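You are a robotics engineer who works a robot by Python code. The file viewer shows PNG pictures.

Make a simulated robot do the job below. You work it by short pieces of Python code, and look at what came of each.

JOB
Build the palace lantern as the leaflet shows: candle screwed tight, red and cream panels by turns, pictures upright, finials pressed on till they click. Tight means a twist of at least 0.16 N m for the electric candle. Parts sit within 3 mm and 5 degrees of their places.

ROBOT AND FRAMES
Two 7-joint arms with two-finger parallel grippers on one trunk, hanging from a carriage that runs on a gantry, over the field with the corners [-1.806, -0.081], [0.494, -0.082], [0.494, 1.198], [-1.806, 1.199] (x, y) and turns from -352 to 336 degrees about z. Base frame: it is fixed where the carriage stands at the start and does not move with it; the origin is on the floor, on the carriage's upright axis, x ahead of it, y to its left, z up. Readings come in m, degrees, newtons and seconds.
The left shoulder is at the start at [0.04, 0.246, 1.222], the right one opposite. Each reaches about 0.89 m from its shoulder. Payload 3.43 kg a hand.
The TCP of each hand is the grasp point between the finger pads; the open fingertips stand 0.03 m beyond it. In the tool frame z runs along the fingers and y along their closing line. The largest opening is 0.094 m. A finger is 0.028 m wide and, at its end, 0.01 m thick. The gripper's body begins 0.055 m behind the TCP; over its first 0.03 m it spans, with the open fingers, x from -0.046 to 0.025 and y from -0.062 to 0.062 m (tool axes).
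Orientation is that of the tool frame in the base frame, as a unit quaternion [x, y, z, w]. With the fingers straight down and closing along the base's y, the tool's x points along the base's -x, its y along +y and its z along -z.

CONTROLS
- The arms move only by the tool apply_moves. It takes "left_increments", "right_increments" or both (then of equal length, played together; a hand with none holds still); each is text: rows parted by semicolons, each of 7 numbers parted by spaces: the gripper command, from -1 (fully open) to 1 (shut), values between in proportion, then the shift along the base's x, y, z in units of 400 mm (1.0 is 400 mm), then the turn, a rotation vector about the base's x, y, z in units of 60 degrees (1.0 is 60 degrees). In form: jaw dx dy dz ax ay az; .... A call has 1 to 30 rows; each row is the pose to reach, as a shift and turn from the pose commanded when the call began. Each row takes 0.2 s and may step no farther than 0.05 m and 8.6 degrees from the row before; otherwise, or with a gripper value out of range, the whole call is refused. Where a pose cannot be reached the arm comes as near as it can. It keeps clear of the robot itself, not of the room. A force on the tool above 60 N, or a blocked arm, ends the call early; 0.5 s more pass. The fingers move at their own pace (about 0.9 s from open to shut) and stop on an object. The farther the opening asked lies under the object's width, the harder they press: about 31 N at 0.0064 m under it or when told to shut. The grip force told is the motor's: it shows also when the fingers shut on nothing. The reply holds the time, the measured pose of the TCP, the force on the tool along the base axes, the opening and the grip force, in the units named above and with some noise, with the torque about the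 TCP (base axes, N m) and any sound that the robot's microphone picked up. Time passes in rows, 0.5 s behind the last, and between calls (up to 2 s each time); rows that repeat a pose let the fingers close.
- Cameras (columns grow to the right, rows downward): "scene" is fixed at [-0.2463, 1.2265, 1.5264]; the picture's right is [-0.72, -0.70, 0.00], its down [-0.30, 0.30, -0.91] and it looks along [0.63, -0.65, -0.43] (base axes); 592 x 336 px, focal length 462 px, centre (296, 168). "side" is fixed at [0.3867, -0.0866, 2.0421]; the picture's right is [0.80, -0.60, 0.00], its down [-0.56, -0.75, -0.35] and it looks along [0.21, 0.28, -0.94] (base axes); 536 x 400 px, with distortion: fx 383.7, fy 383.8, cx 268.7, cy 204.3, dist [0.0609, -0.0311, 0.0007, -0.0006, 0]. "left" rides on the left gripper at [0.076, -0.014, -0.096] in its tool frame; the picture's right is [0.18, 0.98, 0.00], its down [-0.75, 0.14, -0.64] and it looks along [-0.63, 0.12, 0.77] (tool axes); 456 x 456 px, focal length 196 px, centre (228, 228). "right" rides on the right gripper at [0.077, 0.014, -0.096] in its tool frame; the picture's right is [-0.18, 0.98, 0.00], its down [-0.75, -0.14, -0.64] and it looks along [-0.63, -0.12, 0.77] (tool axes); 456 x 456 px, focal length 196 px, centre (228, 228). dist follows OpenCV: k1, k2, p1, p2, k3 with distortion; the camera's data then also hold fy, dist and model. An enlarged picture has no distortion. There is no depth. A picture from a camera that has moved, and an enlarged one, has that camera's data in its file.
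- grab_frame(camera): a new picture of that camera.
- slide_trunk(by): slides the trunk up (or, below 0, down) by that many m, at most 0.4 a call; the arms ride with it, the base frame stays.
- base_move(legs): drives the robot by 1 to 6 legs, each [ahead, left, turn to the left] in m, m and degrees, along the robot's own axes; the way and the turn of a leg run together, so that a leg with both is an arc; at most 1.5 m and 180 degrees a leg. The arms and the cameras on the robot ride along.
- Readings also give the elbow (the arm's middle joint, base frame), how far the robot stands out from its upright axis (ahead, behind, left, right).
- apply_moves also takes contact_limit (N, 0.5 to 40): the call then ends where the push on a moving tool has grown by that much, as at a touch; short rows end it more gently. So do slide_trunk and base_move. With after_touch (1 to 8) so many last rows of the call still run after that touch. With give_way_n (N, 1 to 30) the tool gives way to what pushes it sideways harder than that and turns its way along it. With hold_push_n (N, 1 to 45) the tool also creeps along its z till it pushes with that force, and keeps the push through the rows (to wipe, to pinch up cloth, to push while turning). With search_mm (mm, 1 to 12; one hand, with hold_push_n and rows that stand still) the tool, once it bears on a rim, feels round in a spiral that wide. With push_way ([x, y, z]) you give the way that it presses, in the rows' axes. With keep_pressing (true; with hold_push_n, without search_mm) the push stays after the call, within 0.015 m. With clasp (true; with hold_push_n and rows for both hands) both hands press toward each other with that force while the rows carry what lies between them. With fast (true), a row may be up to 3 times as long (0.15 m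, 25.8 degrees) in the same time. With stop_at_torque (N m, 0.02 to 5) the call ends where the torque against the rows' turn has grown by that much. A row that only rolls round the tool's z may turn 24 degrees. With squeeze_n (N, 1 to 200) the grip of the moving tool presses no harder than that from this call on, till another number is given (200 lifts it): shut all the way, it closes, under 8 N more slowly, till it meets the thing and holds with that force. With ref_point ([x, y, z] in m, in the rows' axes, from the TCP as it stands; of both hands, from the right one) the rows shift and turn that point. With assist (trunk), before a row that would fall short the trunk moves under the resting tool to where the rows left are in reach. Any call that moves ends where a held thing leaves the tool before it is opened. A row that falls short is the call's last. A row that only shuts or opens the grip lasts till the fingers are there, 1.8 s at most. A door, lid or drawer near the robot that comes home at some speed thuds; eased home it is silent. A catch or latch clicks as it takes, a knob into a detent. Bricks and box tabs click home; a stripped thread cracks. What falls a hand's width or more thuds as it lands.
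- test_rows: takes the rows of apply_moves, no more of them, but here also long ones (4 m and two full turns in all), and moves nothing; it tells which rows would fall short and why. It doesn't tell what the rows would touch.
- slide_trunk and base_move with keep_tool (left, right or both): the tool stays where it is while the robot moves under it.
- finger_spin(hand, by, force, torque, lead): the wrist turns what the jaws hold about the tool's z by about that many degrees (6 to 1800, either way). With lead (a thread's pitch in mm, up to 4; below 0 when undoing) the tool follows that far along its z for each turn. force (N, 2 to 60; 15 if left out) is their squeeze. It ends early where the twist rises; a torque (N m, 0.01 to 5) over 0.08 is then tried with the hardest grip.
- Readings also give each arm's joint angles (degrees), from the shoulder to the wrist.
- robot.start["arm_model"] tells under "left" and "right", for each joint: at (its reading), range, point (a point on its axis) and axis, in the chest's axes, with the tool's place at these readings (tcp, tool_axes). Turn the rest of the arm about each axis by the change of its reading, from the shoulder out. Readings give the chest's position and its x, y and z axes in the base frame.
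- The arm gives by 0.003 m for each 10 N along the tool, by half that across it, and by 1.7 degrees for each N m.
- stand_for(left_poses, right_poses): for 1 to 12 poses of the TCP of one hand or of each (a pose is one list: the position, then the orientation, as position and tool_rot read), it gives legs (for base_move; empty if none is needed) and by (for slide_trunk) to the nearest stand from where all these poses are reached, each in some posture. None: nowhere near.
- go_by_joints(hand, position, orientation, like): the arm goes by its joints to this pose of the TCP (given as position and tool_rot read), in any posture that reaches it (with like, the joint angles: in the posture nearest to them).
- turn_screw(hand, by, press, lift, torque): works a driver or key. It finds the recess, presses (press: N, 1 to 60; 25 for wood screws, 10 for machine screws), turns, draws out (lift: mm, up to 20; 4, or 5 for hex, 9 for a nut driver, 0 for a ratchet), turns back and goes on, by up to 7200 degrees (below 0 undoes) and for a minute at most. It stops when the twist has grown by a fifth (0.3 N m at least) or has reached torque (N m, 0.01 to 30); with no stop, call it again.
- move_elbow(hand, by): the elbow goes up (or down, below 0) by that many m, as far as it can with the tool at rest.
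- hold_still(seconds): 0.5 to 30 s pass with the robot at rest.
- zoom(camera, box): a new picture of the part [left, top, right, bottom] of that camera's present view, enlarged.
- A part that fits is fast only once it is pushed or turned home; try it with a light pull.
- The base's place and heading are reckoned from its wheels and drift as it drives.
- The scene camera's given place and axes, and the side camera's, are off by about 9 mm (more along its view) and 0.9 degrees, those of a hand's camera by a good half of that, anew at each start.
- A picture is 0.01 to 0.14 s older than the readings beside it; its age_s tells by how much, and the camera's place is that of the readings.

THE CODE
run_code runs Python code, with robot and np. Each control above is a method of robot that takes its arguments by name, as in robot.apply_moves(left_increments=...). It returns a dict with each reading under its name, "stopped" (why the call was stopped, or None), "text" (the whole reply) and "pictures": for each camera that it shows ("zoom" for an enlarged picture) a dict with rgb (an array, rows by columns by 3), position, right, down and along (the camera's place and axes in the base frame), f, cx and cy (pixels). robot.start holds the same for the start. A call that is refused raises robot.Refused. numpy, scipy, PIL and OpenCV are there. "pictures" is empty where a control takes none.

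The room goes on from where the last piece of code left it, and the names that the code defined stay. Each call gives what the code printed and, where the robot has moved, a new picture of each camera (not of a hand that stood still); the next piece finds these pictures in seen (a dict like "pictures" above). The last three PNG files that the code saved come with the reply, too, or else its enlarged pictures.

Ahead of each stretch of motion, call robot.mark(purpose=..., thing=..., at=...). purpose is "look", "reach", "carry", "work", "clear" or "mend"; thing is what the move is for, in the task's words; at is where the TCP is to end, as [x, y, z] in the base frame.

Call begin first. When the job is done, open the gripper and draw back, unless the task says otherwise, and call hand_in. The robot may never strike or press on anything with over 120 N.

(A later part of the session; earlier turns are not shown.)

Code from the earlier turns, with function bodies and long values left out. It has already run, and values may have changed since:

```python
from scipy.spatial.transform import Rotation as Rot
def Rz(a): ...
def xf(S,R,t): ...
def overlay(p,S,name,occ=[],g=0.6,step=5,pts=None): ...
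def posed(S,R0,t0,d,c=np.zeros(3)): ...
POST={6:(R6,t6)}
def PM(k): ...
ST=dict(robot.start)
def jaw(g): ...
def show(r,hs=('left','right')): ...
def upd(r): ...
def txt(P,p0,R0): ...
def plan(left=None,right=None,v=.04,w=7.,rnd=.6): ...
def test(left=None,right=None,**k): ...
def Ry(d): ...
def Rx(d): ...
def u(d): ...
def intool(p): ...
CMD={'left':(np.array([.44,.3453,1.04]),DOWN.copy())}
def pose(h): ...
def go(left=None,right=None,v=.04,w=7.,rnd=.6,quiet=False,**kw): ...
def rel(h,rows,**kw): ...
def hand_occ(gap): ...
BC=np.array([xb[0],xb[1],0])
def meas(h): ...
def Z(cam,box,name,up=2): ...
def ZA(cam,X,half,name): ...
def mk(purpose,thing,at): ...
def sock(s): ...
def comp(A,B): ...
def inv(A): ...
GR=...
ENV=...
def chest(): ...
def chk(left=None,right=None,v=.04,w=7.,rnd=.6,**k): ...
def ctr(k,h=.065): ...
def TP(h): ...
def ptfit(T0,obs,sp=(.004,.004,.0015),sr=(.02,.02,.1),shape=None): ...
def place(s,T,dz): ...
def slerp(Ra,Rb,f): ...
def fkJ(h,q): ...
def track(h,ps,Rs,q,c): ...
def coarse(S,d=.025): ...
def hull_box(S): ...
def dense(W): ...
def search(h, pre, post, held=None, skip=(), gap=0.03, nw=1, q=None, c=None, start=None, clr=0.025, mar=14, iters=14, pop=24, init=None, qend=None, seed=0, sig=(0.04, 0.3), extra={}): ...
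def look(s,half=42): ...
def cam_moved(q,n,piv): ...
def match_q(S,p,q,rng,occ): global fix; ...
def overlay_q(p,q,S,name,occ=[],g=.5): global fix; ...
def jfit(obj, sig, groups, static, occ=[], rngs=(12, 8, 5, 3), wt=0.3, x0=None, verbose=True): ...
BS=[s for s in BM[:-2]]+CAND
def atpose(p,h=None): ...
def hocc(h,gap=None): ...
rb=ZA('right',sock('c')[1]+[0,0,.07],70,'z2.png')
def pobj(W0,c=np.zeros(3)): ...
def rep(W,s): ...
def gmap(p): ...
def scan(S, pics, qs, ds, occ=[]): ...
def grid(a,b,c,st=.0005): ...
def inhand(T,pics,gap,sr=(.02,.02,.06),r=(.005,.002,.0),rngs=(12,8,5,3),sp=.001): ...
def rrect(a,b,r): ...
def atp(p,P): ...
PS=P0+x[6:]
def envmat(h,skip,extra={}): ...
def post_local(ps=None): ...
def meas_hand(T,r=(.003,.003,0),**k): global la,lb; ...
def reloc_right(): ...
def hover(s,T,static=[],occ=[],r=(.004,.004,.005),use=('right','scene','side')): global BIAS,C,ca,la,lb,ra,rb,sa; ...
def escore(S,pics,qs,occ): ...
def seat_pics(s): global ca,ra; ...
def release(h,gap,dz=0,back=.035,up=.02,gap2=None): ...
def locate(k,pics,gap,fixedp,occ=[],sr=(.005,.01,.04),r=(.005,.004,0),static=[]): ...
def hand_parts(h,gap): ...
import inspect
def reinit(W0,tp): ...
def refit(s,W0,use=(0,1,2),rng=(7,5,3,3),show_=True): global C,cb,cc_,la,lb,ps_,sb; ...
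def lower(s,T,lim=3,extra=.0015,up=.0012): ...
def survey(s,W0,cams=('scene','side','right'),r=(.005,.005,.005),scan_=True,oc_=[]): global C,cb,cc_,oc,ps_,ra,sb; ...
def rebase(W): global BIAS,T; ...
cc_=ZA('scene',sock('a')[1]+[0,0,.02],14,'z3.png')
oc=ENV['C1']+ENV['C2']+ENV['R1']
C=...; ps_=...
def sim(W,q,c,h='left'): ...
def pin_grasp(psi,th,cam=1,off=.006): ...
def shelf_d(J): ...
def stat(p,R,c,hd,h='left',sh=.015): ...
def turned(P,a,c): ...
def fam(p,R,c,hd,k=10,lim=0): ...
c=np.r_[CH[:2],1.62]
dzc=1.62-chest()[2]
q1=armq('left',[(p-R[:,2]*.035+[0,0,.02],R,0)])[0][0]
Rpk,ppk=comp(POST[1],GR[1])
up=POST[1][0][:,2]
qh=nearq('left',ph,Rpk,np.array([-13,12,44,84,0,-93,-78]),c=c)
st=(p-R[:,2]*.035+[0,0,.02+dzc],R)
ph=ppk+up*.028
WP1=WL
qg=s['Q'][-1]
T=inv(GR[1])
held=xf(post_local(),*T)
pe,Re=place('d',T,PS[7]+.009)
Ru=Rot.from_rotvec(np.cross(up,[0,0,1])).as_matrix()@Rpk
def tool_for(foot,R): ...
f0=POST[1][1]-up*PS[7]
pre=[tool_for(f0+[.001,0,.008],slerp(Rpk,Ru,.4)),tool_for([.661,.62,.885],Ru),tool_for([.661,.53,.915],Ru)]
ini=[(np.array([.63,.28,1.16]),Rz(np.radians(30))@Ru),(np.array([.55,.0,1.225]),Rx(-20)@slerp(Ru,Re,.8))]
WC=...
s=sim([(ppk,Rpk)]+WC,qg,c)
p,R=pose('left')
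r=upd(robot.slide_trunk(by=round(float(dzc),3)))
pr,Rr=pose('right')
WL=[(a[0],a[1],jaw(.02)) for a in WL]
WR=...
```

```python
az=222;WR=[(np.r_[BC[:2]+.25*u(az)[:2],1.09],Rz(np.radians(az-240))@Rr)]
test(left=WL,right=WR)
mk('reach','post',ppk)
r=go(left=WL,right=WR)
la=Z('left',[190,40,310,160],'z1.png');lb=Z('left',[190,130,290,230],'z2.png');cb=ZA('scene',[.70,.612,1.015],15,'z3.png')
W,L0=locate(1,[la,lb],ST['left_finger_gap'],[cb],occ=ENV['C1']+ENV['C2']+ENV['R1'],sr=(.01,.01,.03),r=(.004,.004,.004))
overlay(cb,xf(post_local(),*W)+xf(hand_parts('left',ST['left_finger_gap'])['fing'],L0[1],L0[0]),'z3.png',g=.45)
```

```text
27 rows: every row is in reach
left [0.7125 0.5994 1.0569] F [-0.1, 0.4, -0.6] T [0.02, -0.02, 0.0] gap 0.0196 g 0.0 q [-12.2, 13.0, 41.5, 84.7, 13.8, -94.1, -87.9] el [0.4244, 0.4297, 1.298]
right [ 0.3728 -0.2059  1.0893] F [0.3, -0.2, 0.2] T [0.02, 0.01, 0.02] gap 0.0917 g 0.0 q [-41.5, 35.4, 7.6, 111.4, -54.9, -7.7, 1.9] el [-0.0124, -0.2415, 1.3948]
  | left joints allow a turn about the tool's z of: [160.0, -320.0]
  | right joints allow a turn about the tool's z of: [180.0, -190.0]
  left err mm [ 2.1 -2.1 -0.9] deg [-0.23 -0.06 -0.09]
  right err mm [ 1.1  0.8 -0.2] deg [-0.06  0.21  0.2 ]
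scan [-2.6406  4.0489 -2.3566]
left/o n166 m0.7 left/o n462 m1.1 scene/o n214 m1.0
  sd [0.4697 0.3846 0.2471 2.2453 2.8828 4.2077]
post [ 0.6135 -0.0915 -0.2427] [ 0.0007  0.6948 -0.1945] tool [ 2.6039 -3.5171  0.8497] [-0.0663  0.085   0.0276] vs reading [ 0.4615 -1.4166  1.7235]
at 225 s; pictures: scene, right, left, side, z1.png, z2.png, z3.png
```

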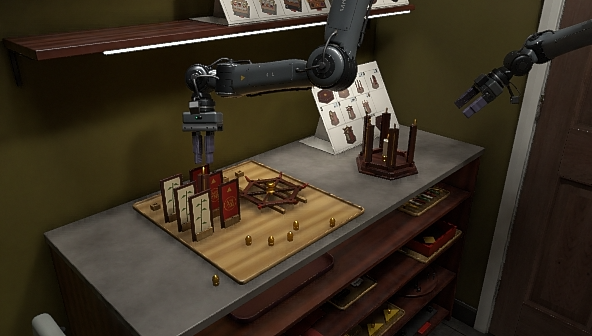

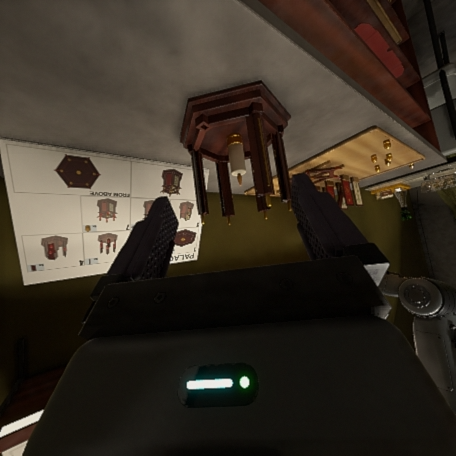

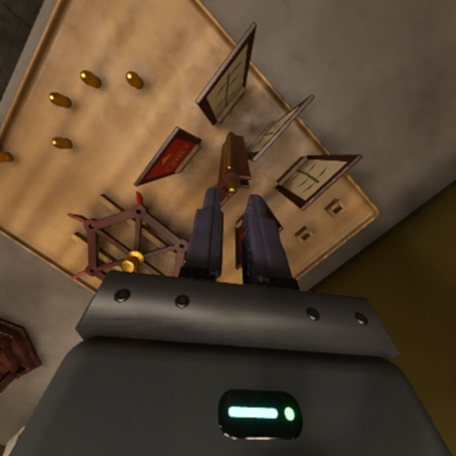

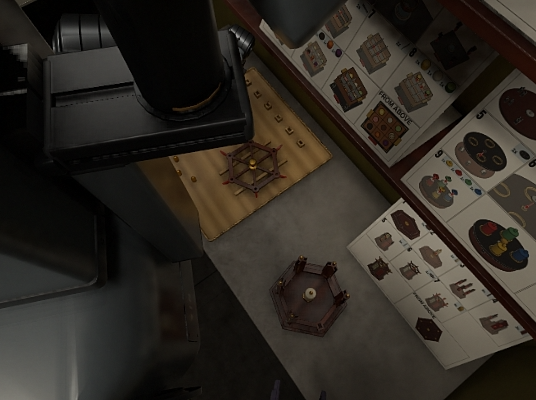

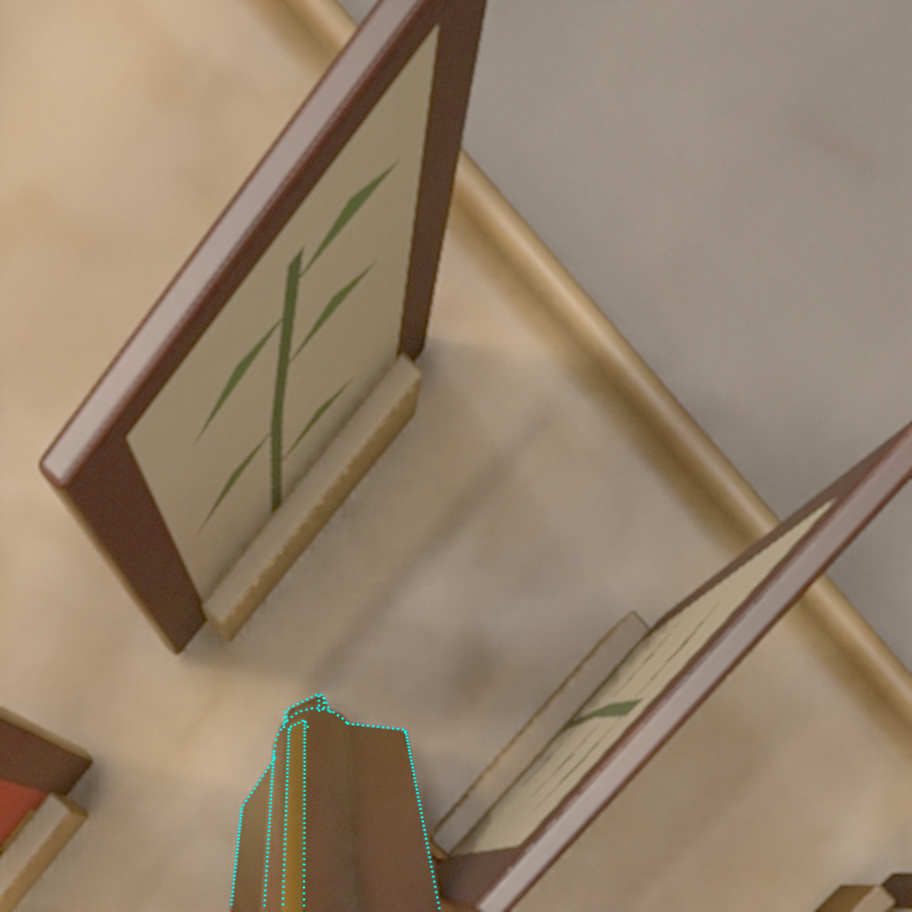

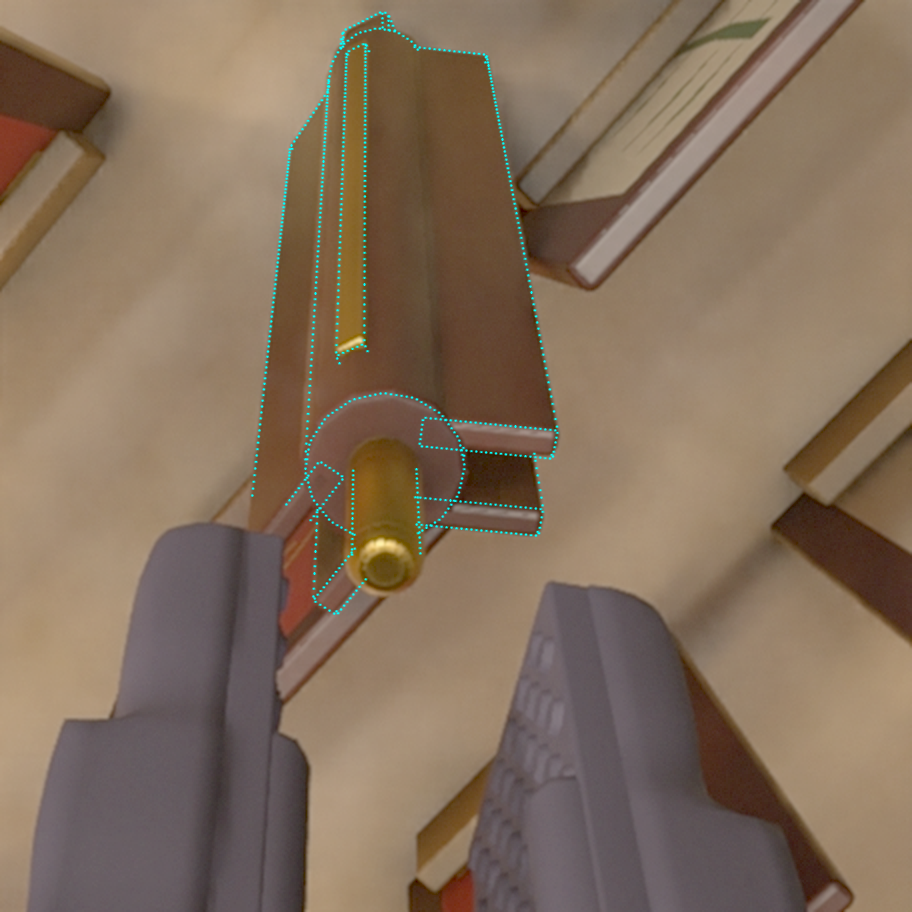

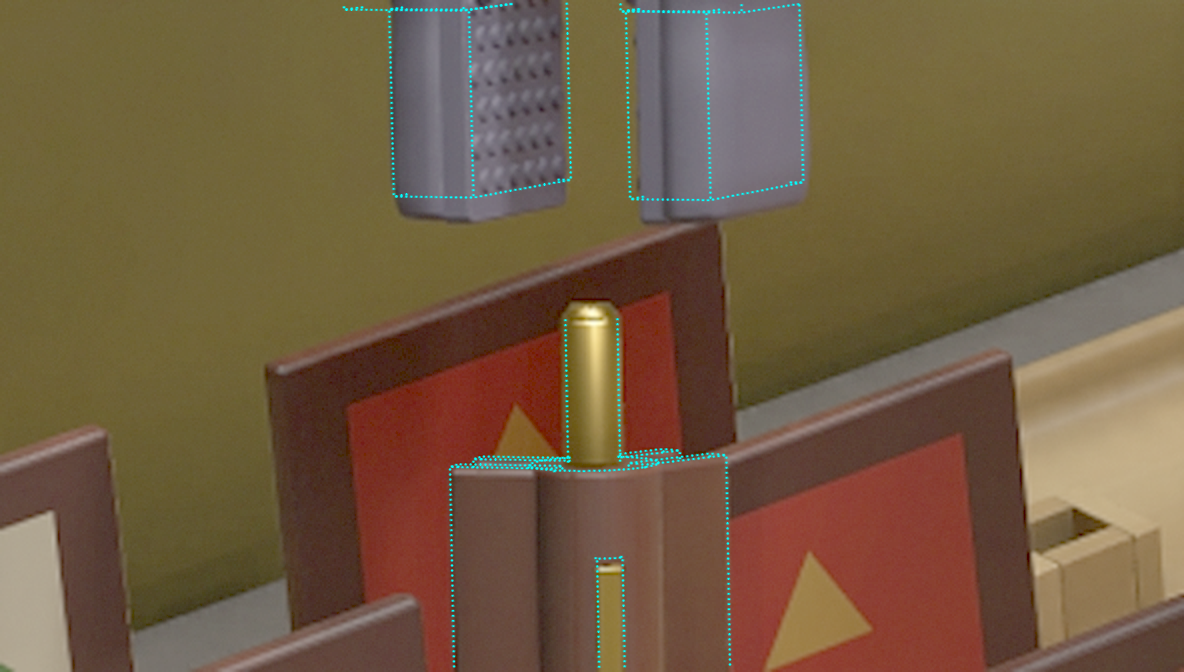

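```python
POST[1]=W;ENV['P1']=PM(1)
dv=L0[1]@np.array([-.076,.014,.145]);dv*=.0025/(dv@L0[1][:,2]);L0=(L0[0]+dv,L0[1]);CMD['left']=L0;print('true-reading',(L0[0]-meas('left')[0])*1000)
HV=[atp(Z('left',b_,'z1.png'),L0) for b_ in([180,15,290,135],[230,80,370,220],[125,115,215,205],[0,55,160,215],[60,185,200,300])]
Rpk,ppk=comp(POST[1],GR[1]);up=POST[1][0][:,2];ppk=ppk+up*.0004
WL=[(ppk+up*.017,Rpk,jaw(.013)),(ppk,Rpk,jaw(.013))]
chk(left=WL,v=.006,lim=.02)
r=go(left=WL,v=.006,contact_limit=2.5)
lb=Z('left',[190,130,290,230],'z2.png');cb=ZA('scene',[.70,.612,1.015],15,'z3.png');gap=ST['left_finger_gap']
T=inhand(comp(inv(TP('left')),POST[1]),[lb],gap,r=(.002,.002,.002),sr=(.004,.004,.02));print('pin root in tool',T[1]+T[0][:,2]*PS[0],T[0][:,2])
overlay(intool(lb),xf(post_local(),*T),'z2.png',hand_occ(gap),g=.45)
overlay(cb,PM(1)+xf(hand_parts('left',gap)['fing'],*TP('left')),'z3.png',g=.45)
```

```text
true-reading [ 0.7046 -1.7607 -1.0779]
left n 7 ik err 0.0001 min margin 21 q end [-12.  12.  44.  81.  13. -89. -89.] el [0.42 0.42 1.29]
   clear: fing-P1 2.2@6, fing-R2 7.1@6, fing-C2 12.7@6, wrist-shelf 18.4@0
left [0.7006 0.6108 1.033 ] F [0.0, 0.6, -0.1] T [-0.02, -0.01, -0.03] gap 0.0136 g 0.0 q [-11.6, 12.1, 44.1, 80.5, 12.5, -89.4, -89.2] el [0.4262, 0.4218, 1.2946]
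  | left joints allow a turn about the tool's z of: [210.0, -360.0]
  left err mm [-1.9  2.3  0.9] deg [-0.22  0.17  0.23]
left/o n361 m1.0
  sd [0.2341 0.0542 0.5036 0.9285 1.6052 4.3361]
pin root in tool [-0.0024 -0.0006  0.0313] [ 0.0029 -0.005  -1.    ]
at 227 s; pictures: scene, left, side, z1.png, z2.png, z3.png
```

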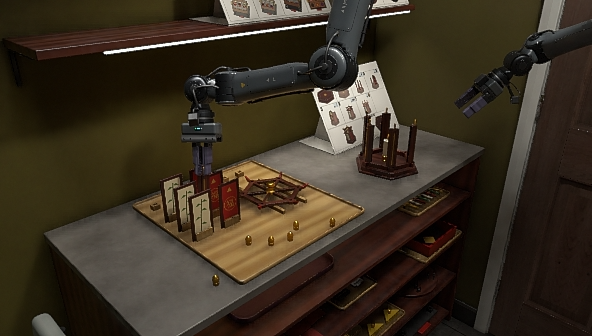

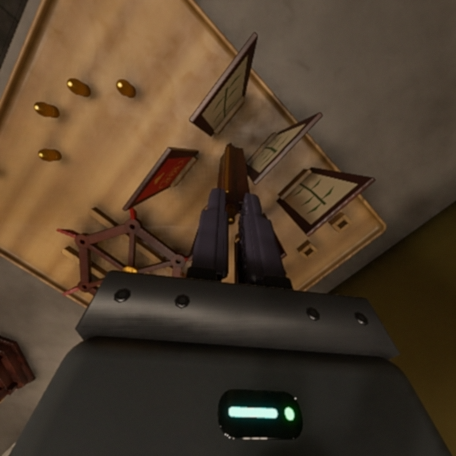

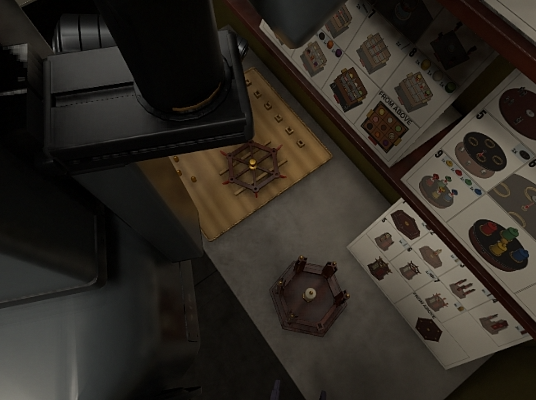

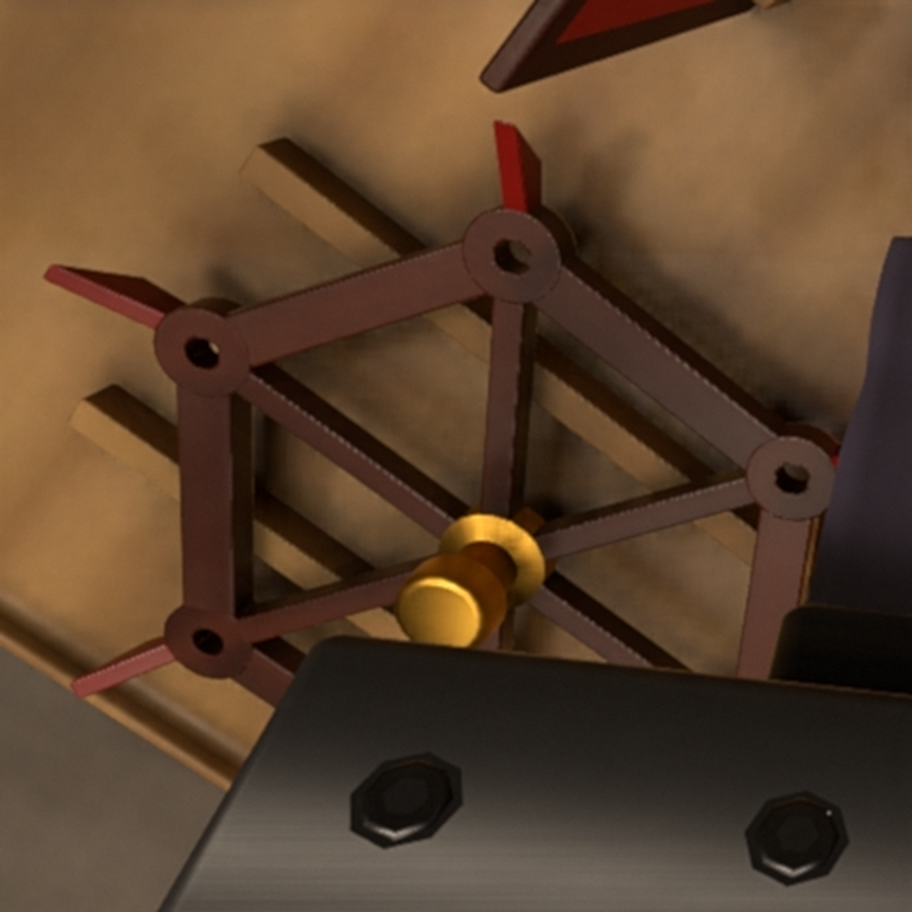

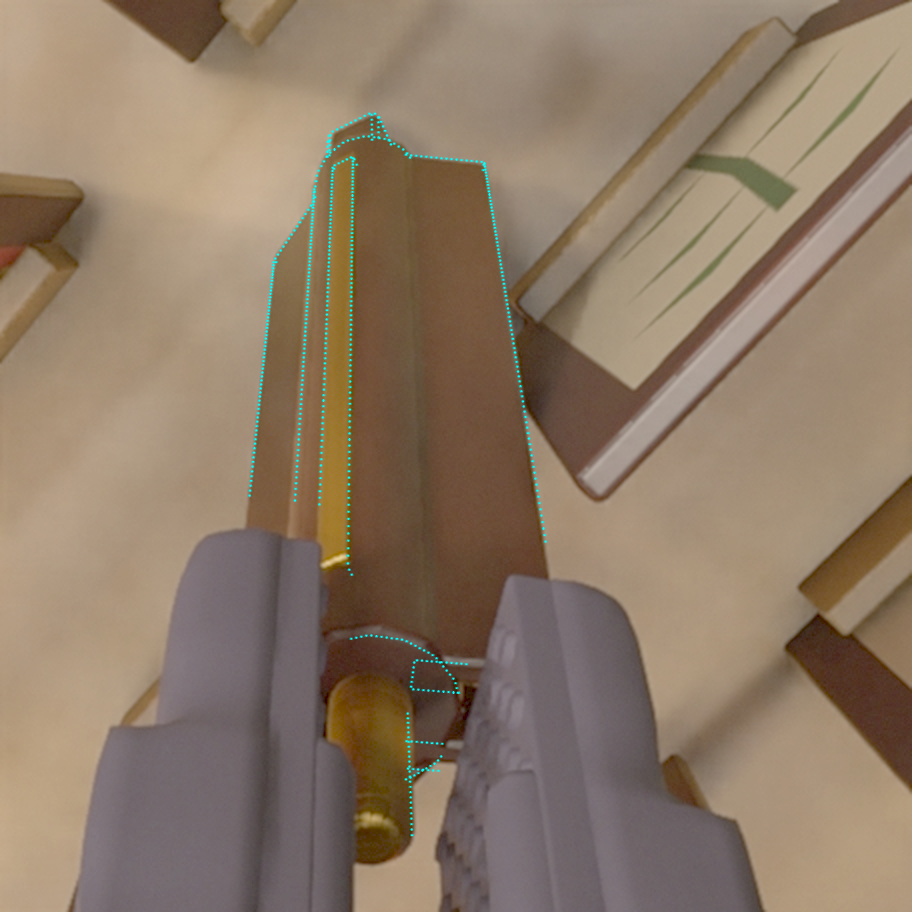

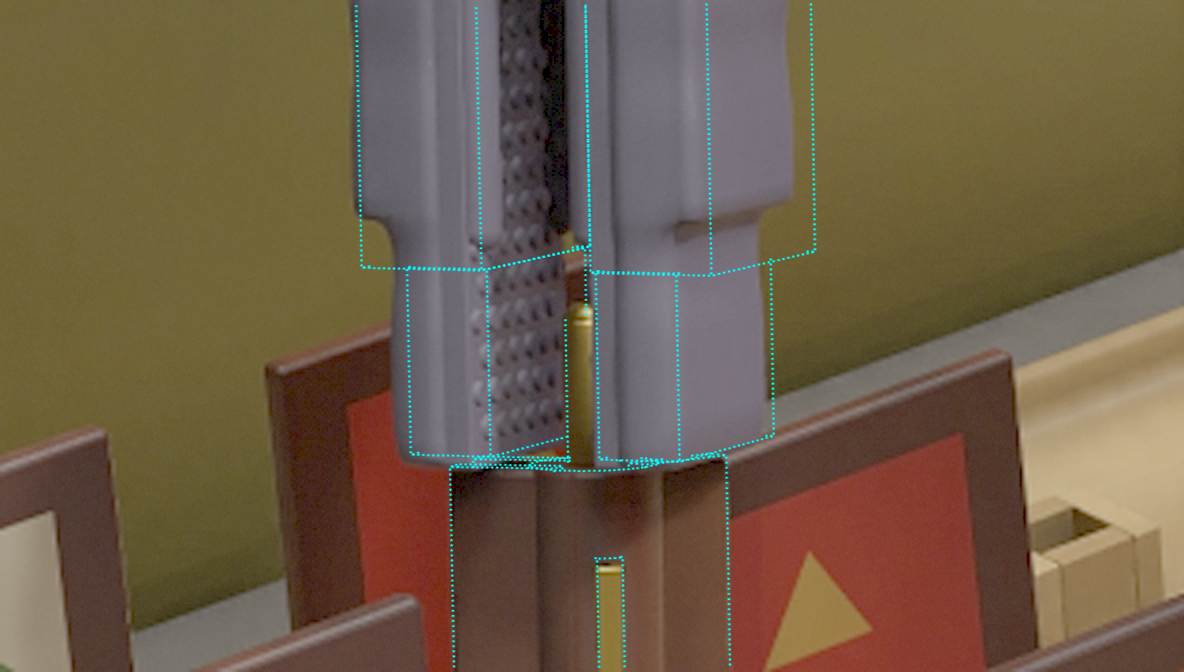

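```python
T=(T[0],T[1]+[.001,0,-.0005]);ENV.pop('P1',None)
held=xf(post_local(),*T);pe,Re=place('d',T,PS[7]+.009);ppk,Rpk=pose('left');W=comp(TP('left'),T);up=W[0][:,2];f0=W[1]-up*PS[7]
Ru=Rot.from_rotvec(np.cross(up,[0,0,1])).as_matrix()@Rpk
pre=[tool_for(f0+[.001,-.002,.007],slerp(Rpk,Ru,.45)),tool_for([.662,.615,.885],Ru),tool_for([.662,.53,.915],Ru)]
ini=[(np.array([.62,.29,1.15]),WC[3][1]),(np.array([.55,.06,1.235]),Rx(-8)@WC[4][1]),(np.array([.53,-.09,1.2]),Rx(-15)@Re)]
WC=search('left',pre,[(pe+[0,0,.035],Re),(pe,Re)],held=held,gap=.006,init=ini,iters=30,pop=36,sig=(.025,.15),clr=.028,mar=12)
A=chk(left=WC,held=held,lim=.03,v=.035);test(left=WC)
for a in WC:print(a[0].round(3),a[1][:,2].round(2),a[1][:,0].round(2))
print(np.array([a[0] for a in A['left']]).round())
```

```text
cost 50.7 rows 26 len 0.98 clear 27 arm 19 margin 9 err 0.006 [  7.  -9. -55.  80.  24. -91.  95.]
left n 32 ik err 0.0001 min margin 9 q end [  7.  -9. -55.  80.  24. -91.  95.] el [0.44 0.23 1.29]
   clear: held-C2 2.1@0, held-tray 3.0@0, held-R2 5.1@0, held-table 6.3@0, held-base 9.0@31, fing-R2 10.7@0, wrist-shelf 11.5@2, fing-C2 14.6@0, held-R1 21.0@5, held-C1 22.2@0, held-crown 24.1@6, held-Sc 27.5@26, fing-R1 27.8@1, fing-C1 27.8@1
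28 rows: left hand would fall short: row 15, 16, 17, 18, 19, 20, 21, 22, 23, 24, 25, 26, 27, 28 (row 15: joint 5, 7 at its end (1 is at the shoulder); short by 0.011 m and 2.0 degrees; another posture of the arm reaches the last pose; with assist the robot looks for a place from which the rows are in reach)
[0.685 0.626 1.046] [-0.13  0.13 -0.98] [-0.52  0.83  0.18]
[0.663 0.616 1.06 ] [-0.01  0.   -1.  ] [-0.53  0.85  0.01]
[0.663 0.531 1.09 ] [-0.01  0.   -1.  ] [-0.53  0.85  0.01]
[0.652 0.291 1.153] [-0.03 -0.01 -1.  ] [-0.96  0.27  0.03]
[ 0.638 -0.005  1.26 ] [ 0.25 -0.23 -0.94] [-0.89 -0.44 -0.13]
[ 0.569 -0.084  1.24 ] [-0.01 -0.35 -0.94] [-0.85 -0.49  0.19]
[ 0.53  -0.119  1.117] [ 0.   -0.01 -1.  ] [-0.79 -0.61  0.  ]
[ 0.53  -0.119  1.082] [ 0.   -0.01 -1.  ] [-0.79 -0.61  0.  ]
[[ -11.   10.   48.   82.   11.  -89.  -91.]
 [  -9.    6.   57.   86.    8.  -88.  -97.]
 [  -5.    1.   68.   90.    4.  -89. -104.]
 [  -2.   -4.   73.   95.    2.  -91. -108.]
 [  -3.   -7.   70.  101.    3.  -93. -106.]
 [  -6.  -11.   65.  106.    4.  -94. -102.]
 [  -9.  -13.   59.  111.    7.  -96.  -95.]
 [ -13.  -14.   52.  115.   10.  -97.  -86.]
 [ -17.  -14.   44.  118.   12.  -98.  -75.]
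 [ -21.  -13.   36.  121.   14.  -99.  -64.]
 [ -24.  -10.   28.  124.   16. -100.  -51.]
 [ -26.   -7.   20.  126.   17. -101.  -38.]
 [ -27.   -3.   13.  127.   19. -102.  -25.]
 [ -27.   -0.    7.  129.   19. -103.  -14.]
 [ -26.    1.    1.  130.   20. -104.   -5.]
 [ -25.    3.   -4.  131.   20. -103.    5.]
 [ -23.    5.  -10.  132.   20. -103.   16.]
 [ -20.    8.  -16.  132.   20. -102.   27.]
 [ -17.   10.  -22.  132.   20. -102.   38.]
 [ -12.   12.  -28.  131.   19. -102.   50.]
 [  -7.   14.  -35.  130.   18. -102.   62.]
 [  -0.   14.  -41.  128.   17. -102.   73.]
 [   4.   13.  -45.  126.   17. -102.   81.]
 [   4.    8.  -46.  123.   19. -102.   82.]
 [   1.    2.  -45.  120.   21. -101.   81.]
 [  -1.   -2.  -45.  116.   22. -100.   80.]
 [   1.   -3.  -48.  111.   22.  -99.   84.]
 [   4.   -3.  -52.  104.   23.  -99.   89.]
 [   6.   -5.  -55.   96.   24.  -98.   93.]
 [   8.   -7.  -57.   87.   24.  -97.   96.]
 [   7.   -8.  -56.   82.   24.  -93.   96.]
 [   7.   -9.  -55.   80.   24.  -91.   95.]]
at 227 s; pictures: scene, side
```

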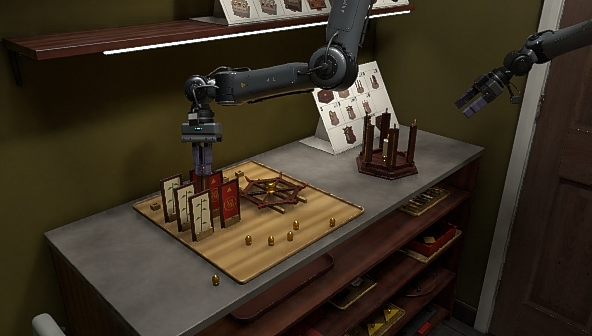

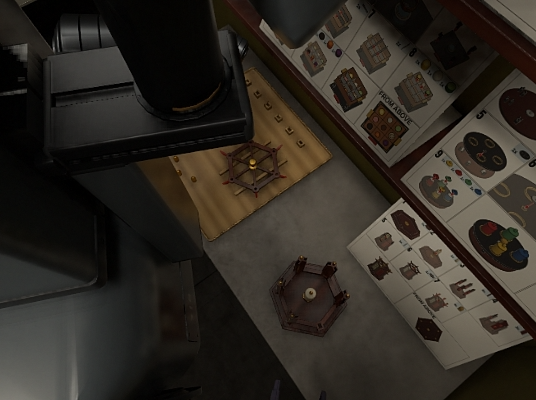

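```python
P,n=plan(left=WC)
for k in(4,8,12,14,15):
    r=robot.test_rows(left_increments=txt(P['left'][:k],*pose('left')));print(k,{a:b for a,b in r.items() if a not in('pictures',)})
```

```text
4 {'stopped': None, 'text': 'every row is in reach', 'every row is in reach': ''}
8 {'stopped': None, 'text': 'every row is in reach', 'every row is in reach': ''}
12 {'stopped': None, 'text': 'every row is in reach', 'every row is in reach': ''}
14 {'stopped': None, 'text': 'every row is in reach', 'every row is in reach': ''}
15 {'stopped': None, 'text': 'left hand would fall short: row 15 (row 15: joint 5, 7 at its end (1 is at the shoulder); short by 0.011 m and 2.0 degrees; another posture of the arm reaches the last pose; with assist the robot looks for a place from which the rows are in reach)', 'left hand would fall short': 'row 15 (row 15: joint 5, 7 at its end (1 is at the shoulder); short by 0.011 m and 2.0 degrees; another posture of the arm reaches the last pose; with assist the robot looks for a place from which the rows are in reach)'}
at 227 s; pictures: scene, side
```

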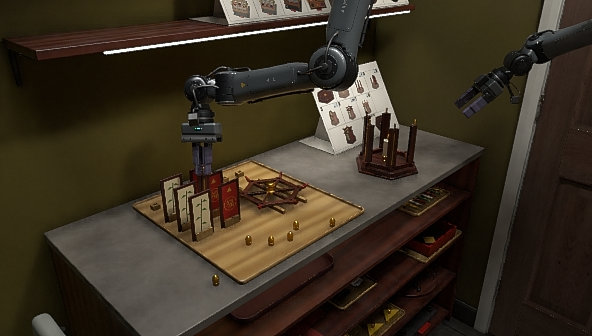

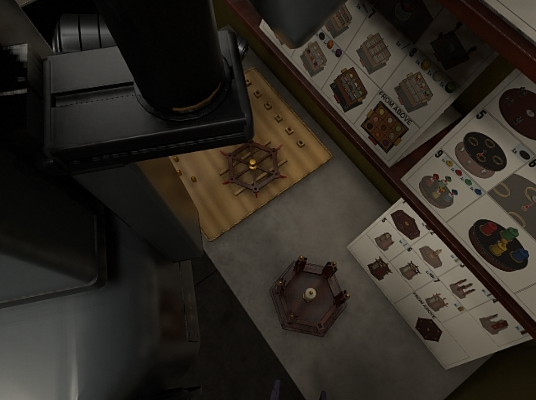

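```python
src=inspect.getsource(search).replace('np.maximum(mar-m,0).sum()*.1','np.maximum(mar-m,0).sum()*mw').replace('extra={}):','extra={},mw=.1):').replace('def search','def search2');exec(src)
Rl=Rx(14)@Ru;print(Rl[:,2])
pre=[tool_for(f0+[.001,-.002,.007],slerp(Rpk,Rl,.45)),tool_for([.662,.635,.885],Rl),tool_for([.662,.55,.915],Rl)]
s=sim([pose('left')]+pre,ST['left_joint angles'],chest());print(s['Q'].round(),s['shelf'])
ini=[(np.array([.65,.29,1.14]),Rx(12)@WC[3][1]),WC[4],WC[5]]
WD=search2('left',pre,[(pe+[0,0,.035],Re),(pe,Re)],held=held,gap=.006,init=ini,iters=30,pop=36,sig=(.025,.15),clr=.025,mar=15,mw=.5)
A=chk(left=WD,held=held,lim=.03,v=.035);test(left=WD)
for a in WD:print(a[0].round(3),a[1][:,2].round(2),a[1][:,0].round(2))
print(np.array([a[0] for a in A['left']]).round()[::2])
```

```text
[-0.0099  0.2457 -0.9693]
[[-15.   6.  48.  89.  12. -86. -91.]
 [-16.  -3.  53.  99.  10. -80. -94.]
 [-26.  -2.  35. 111.  19. -87. -83.]] 0.03127372004360284
cost 46.3 rows 25 len 0.96 clear 24 arm 24 margin 13 err 0.007 [  7. -10. -57.  79.  38. -91.  83.]
left n 30 ik err 0.0001 min margin 13 q end [  7. -10. -57.  79.  37. -91.  84.] el [0.44 0.22 1.3 ]
   clear: held-tray 4.0@0, held-R2 4.1@0, held-C2 4.4@0, held-table 7.3@0, held-base 9.0@29, fing-R2 11.3@0, wrist-shelf 14.6@2, fing-C2 16.3@0, held-R1 21.1@3, held-C1 21.4@2, held-crown 22.7@5, held-Sc 25.6@25, fing-R1 25.8@1, fing-C1 27.8@1
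27 rows: every row is in reach
[0.685 0.607 1.042] [-0.13  0.24 -0.96] [-0.52  0.81  0.27]
[0.663 0.593 1.055] [-0.01  0.25 -0.97] [-0.53  0.82  0.21]
[0.663 0.508 1.085] [-0.01  0.25 -0.97] [-0.53  0.82  0.21]
[0.675 0.283 1.149] [ 0.12  0.12 -0.99] [-0.94  0.35 -0.07]
[ 0.639 -0.019  1.24 ] [ 0.38 -0.21 -0.9 ] [-0.85 -0.46 -0.25]
[ 0.567 -0.093  1.242] [ 0.12 -0.37 -0.92] [-0.87 -0.49  0.08]
[ 0.53  -0.119  1.117] [ 0.   -0.01 -1.  ] [-0.79 -0.61  0.  ]
[ 0.53  -0.119  1.082] [ 0.   -0.01 -1.  ] [-0.79 -0.61  0.  ]
[[-13.   9.  45.  84.  13. -88. -90.]
 [-17.  -3.  51. 100.  11. -82. -93.]
 [-25.  -3.  38. 109.  17. -86. -85.]
 [-29.   1.  25. 116.  26. -90. -71.]
 [-31.   7.  11. 121.  33. -93. -51.]
 [-29.  17.  -4. 125.  38. -96. -27.]
 [-23.  24. -17. 127.  40. -99.  -4.]
 [-16.  26. -29. 129.  40. -99.  16.]
 [ -6.  28. -41. 129.  39. -98.  39.]
 [  6.  27. -55. 127.  36. -98.  63.]
 [ 19.  24. -67. 122.  34. -98.  85.]
 [ 14.  13. -63. 119.  37. -97.  83.]
 [  9.   3. -61. 111.  39. -96.  81.]
 [ 10.  -3. -62.  95.  39. -98.  84.]
 [  8. -10. -59.  81.  38. -93.  84.]]
at 227 s; pictures: scene, side
```

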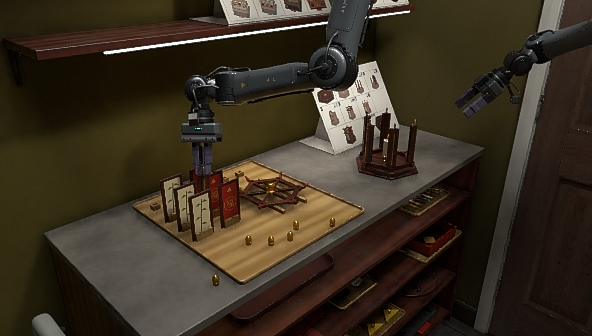

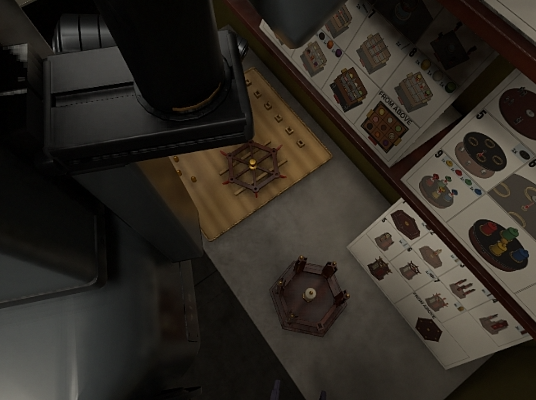

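```python
r=rel('left',[(1,),(1,)],squeeze_n=34)
assert .004<ST['left_finger_gap']<.0075
mk('carry','post',place('d',T,0)[0])
r=go(left=WD,v=.035)
print(ST['left_finger_gap'])
lb=Z('left',[190,120,290,220],'z2.png');gap=ST['left_finger_gap']
T1=inhand(T,[lb],gap,r=(.002,.002,.001),sr=(.01,.01,.02));print('pin root in tool',T1[1]+T1[0][:,2]*PS[0],T1[0][:,2])
overlay(intool(lb),xf(post_local(),*T1),'z2.png',hand_occ(gap),g=.45)
ra=ZA('right',sock('d')[1]+[0,0,.08],70,'z1.png');overlay(ra,xf(post_local(),*comp(TP('left'),T1))+BS,'z1.png',g=.45)
cb=ZA('scene',sock('d')[1]+[0,0,.085],34,'z3.png');overlay(cb,xf(post_local(),*comp(TP('left'),T1))+BS,'z3.png',g=.45)
```

```text
left [0.7007 0.6107 1.0329] F [-0.7, 0.1, 0.5] T [0.0, 0.07, 0.0] gap 0.0057 g 31.3 q [-11.6, 12.0, 44.1, 80.5, 12.5, -89.3, -89.2] el [0.4262, 0.4218, 1.2946]
  | left joints allow a turn about the tool's z of: [210.0, -360.0]
left [ 0.5295 -0.1169  1.0838] F [0.4, 0.2, 0.5] T [0.02, 0.0, 0.04] gap 0.0057 g 30.6 q [6.0, -7.8, -54.4, 82.5, 17.1, -91.6, 100.2] el [0.4446, 0.2351, 1.2919]
  | left joints allow a turn about the tool's z of: [110.0, -30.0]
  left err mm [-1.8  4.1  2.2] deg [-0.29  0.08 -0.17]
0.0057
left/o n302 m1.1
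  sd [0.2572 0.065  0.6471 1.3972 2.4984 5.1025]
pin root in tool [-0.0016  0.      0.031 ] [ 0.0027 -0.0008 -1.    ]
at 235 s; pictures: scene, left, side, z2.png, z1.png, z3.png
```

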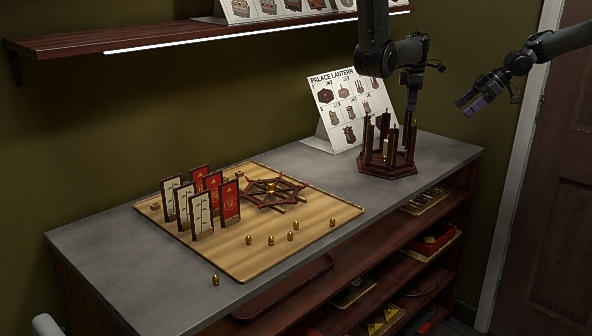

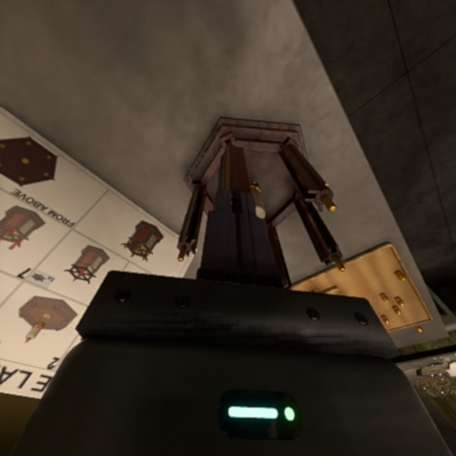

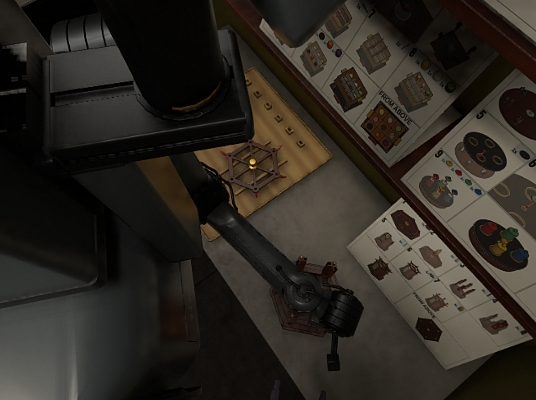

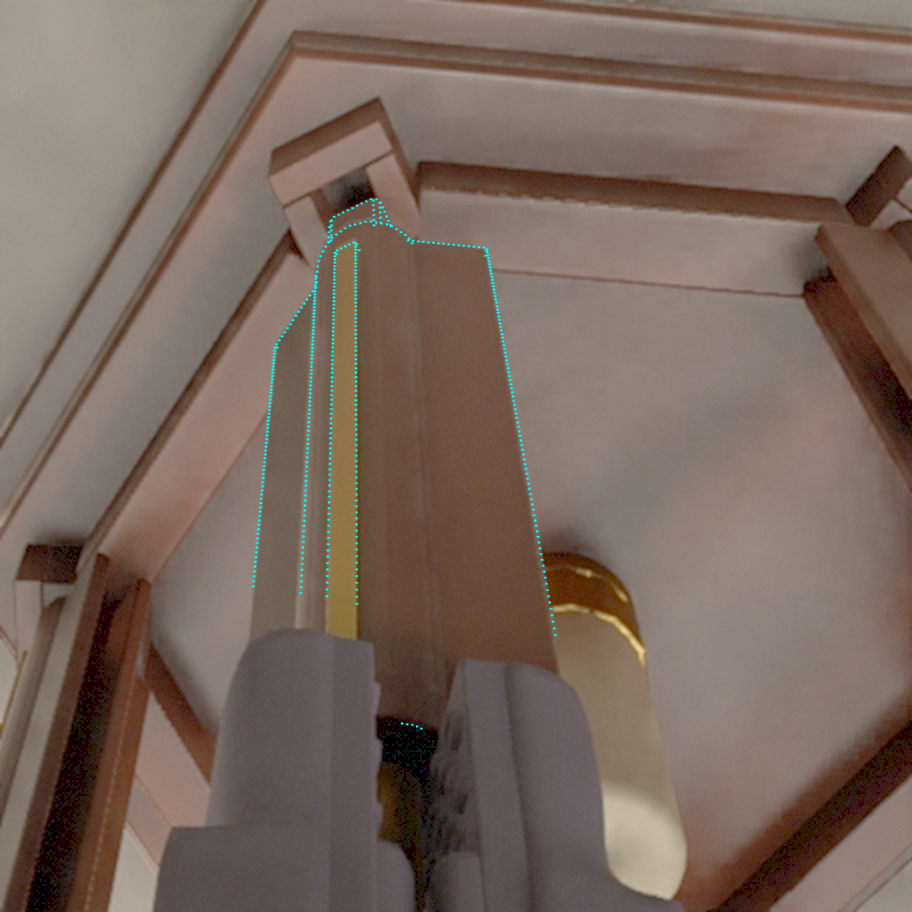

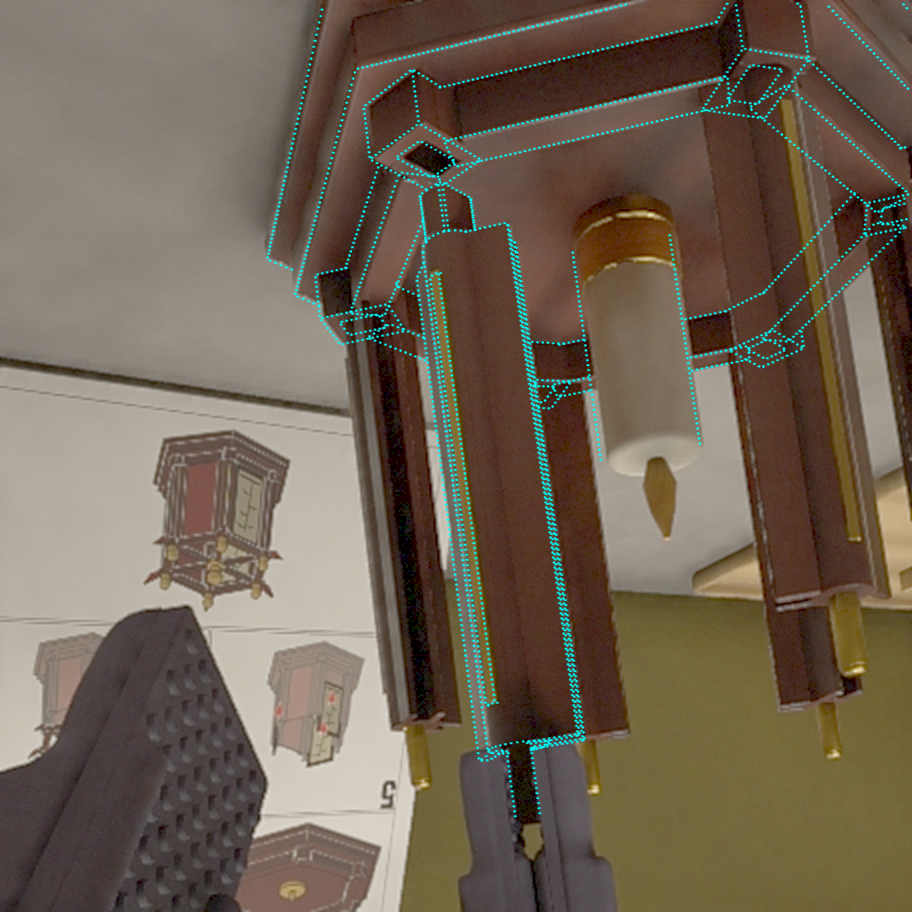

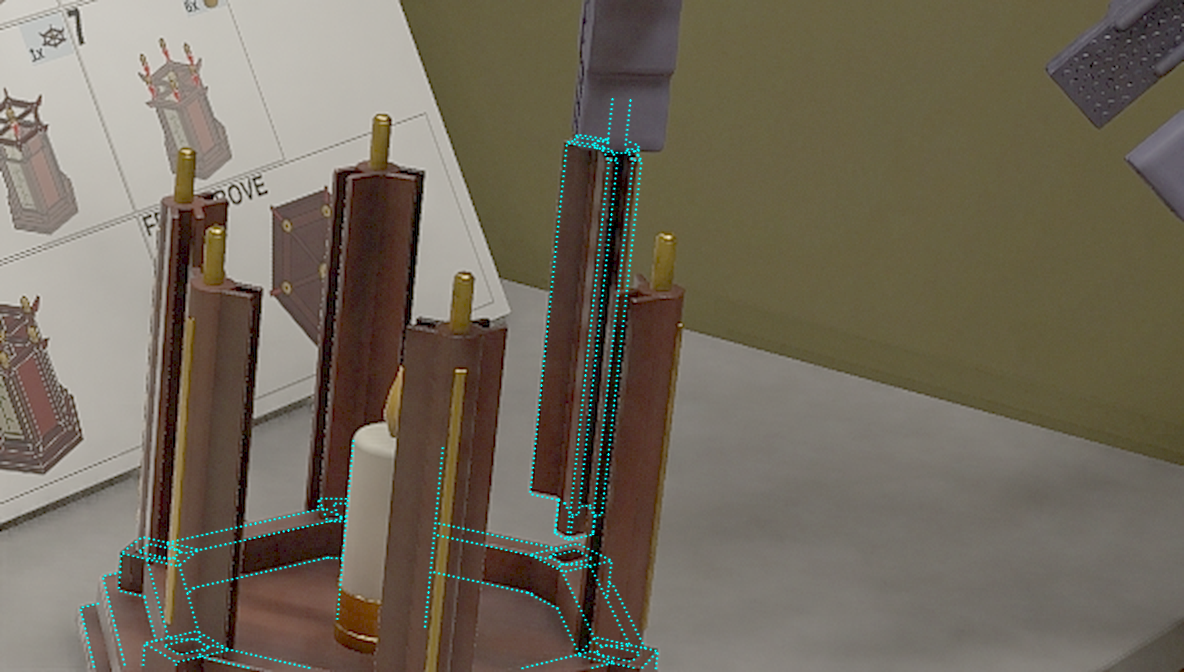

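```python
T=T1
def survey2(s,W0):
    global cb,cc_,ra,rb,lb,C,ps_,oc
    X=sock(s)[1];cb=ZA('scene',X+[0,0,.085],34,'z1.png');cc_=ZA('scene',X+[0,0,.02],14,'z3.png');ra=ZA('right',X+[0,0,.02],28,'z1.png');rb=ZA('right',X+[0,0,.07],70,'z1.png');lb=Z('left',[190,110,290,210],'z2.png')
    oc=hocc('left')+hocc('right')+sum([ENV[k] for k in ENV if k[0]=='S'],[]);L0=comp(W0,inv(T))[::-1]
    G=[([cb,cc_],.001,.0002),([atpose(ra),atpose(rb)],.002,.004),([atp(lb,L0)],.002,.004)]
    x,C,ps_=jfit(pobj(W0),[.002]*3+[.01,.01,.03],G,BS,oc,rngs=(12,9,7,5,3,3))
    W=posed([],*W0,x)[1:];rep(W,s);S=xf(post_local(),*W)+BS;CMD['right']=ps_[1]
    overlay_q(ra,C[1][0],S,'z1.png',oc,g=.45);overlay_q(lb,C[2][0],S,'z2.png',oc,g=.45);overlay_q(cc_,C[0][1],S,'z3.png',oc,g=.45)
    print('left true-reading',(ps_[2][0]-meas('left')[0])*1000,'right',(ps_[1][0]-meas('right')[0])*1000)
    return W
W=survey2('d',comp(TP('left'),T))
```

```text
scene/o n201 m0.5 scene/s n246 m0.7 scene/o n200 m0.8 scene/s n224 m0.9 right/o n562 m1.3 right/s n809 m1.0 right/o n551 m0.9 right/s n629 m0.9 left/o n296 m1.0 left/s n840 m0.6
  sd [0.071  0.0601 0.0773 1.0757 1.2534 2.5228]
tenon end vs socket mm [-1.5278  1.8112 10.8117] rot deg [-1.1057  0.1524 -1.1194]
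left true-reading [ 0.1071 -0.5513  2.0403] right [ 1.5824 -1.3338 -1.691 ]
at 235 s; pictures: z1.png, z2.png, z3.png
```

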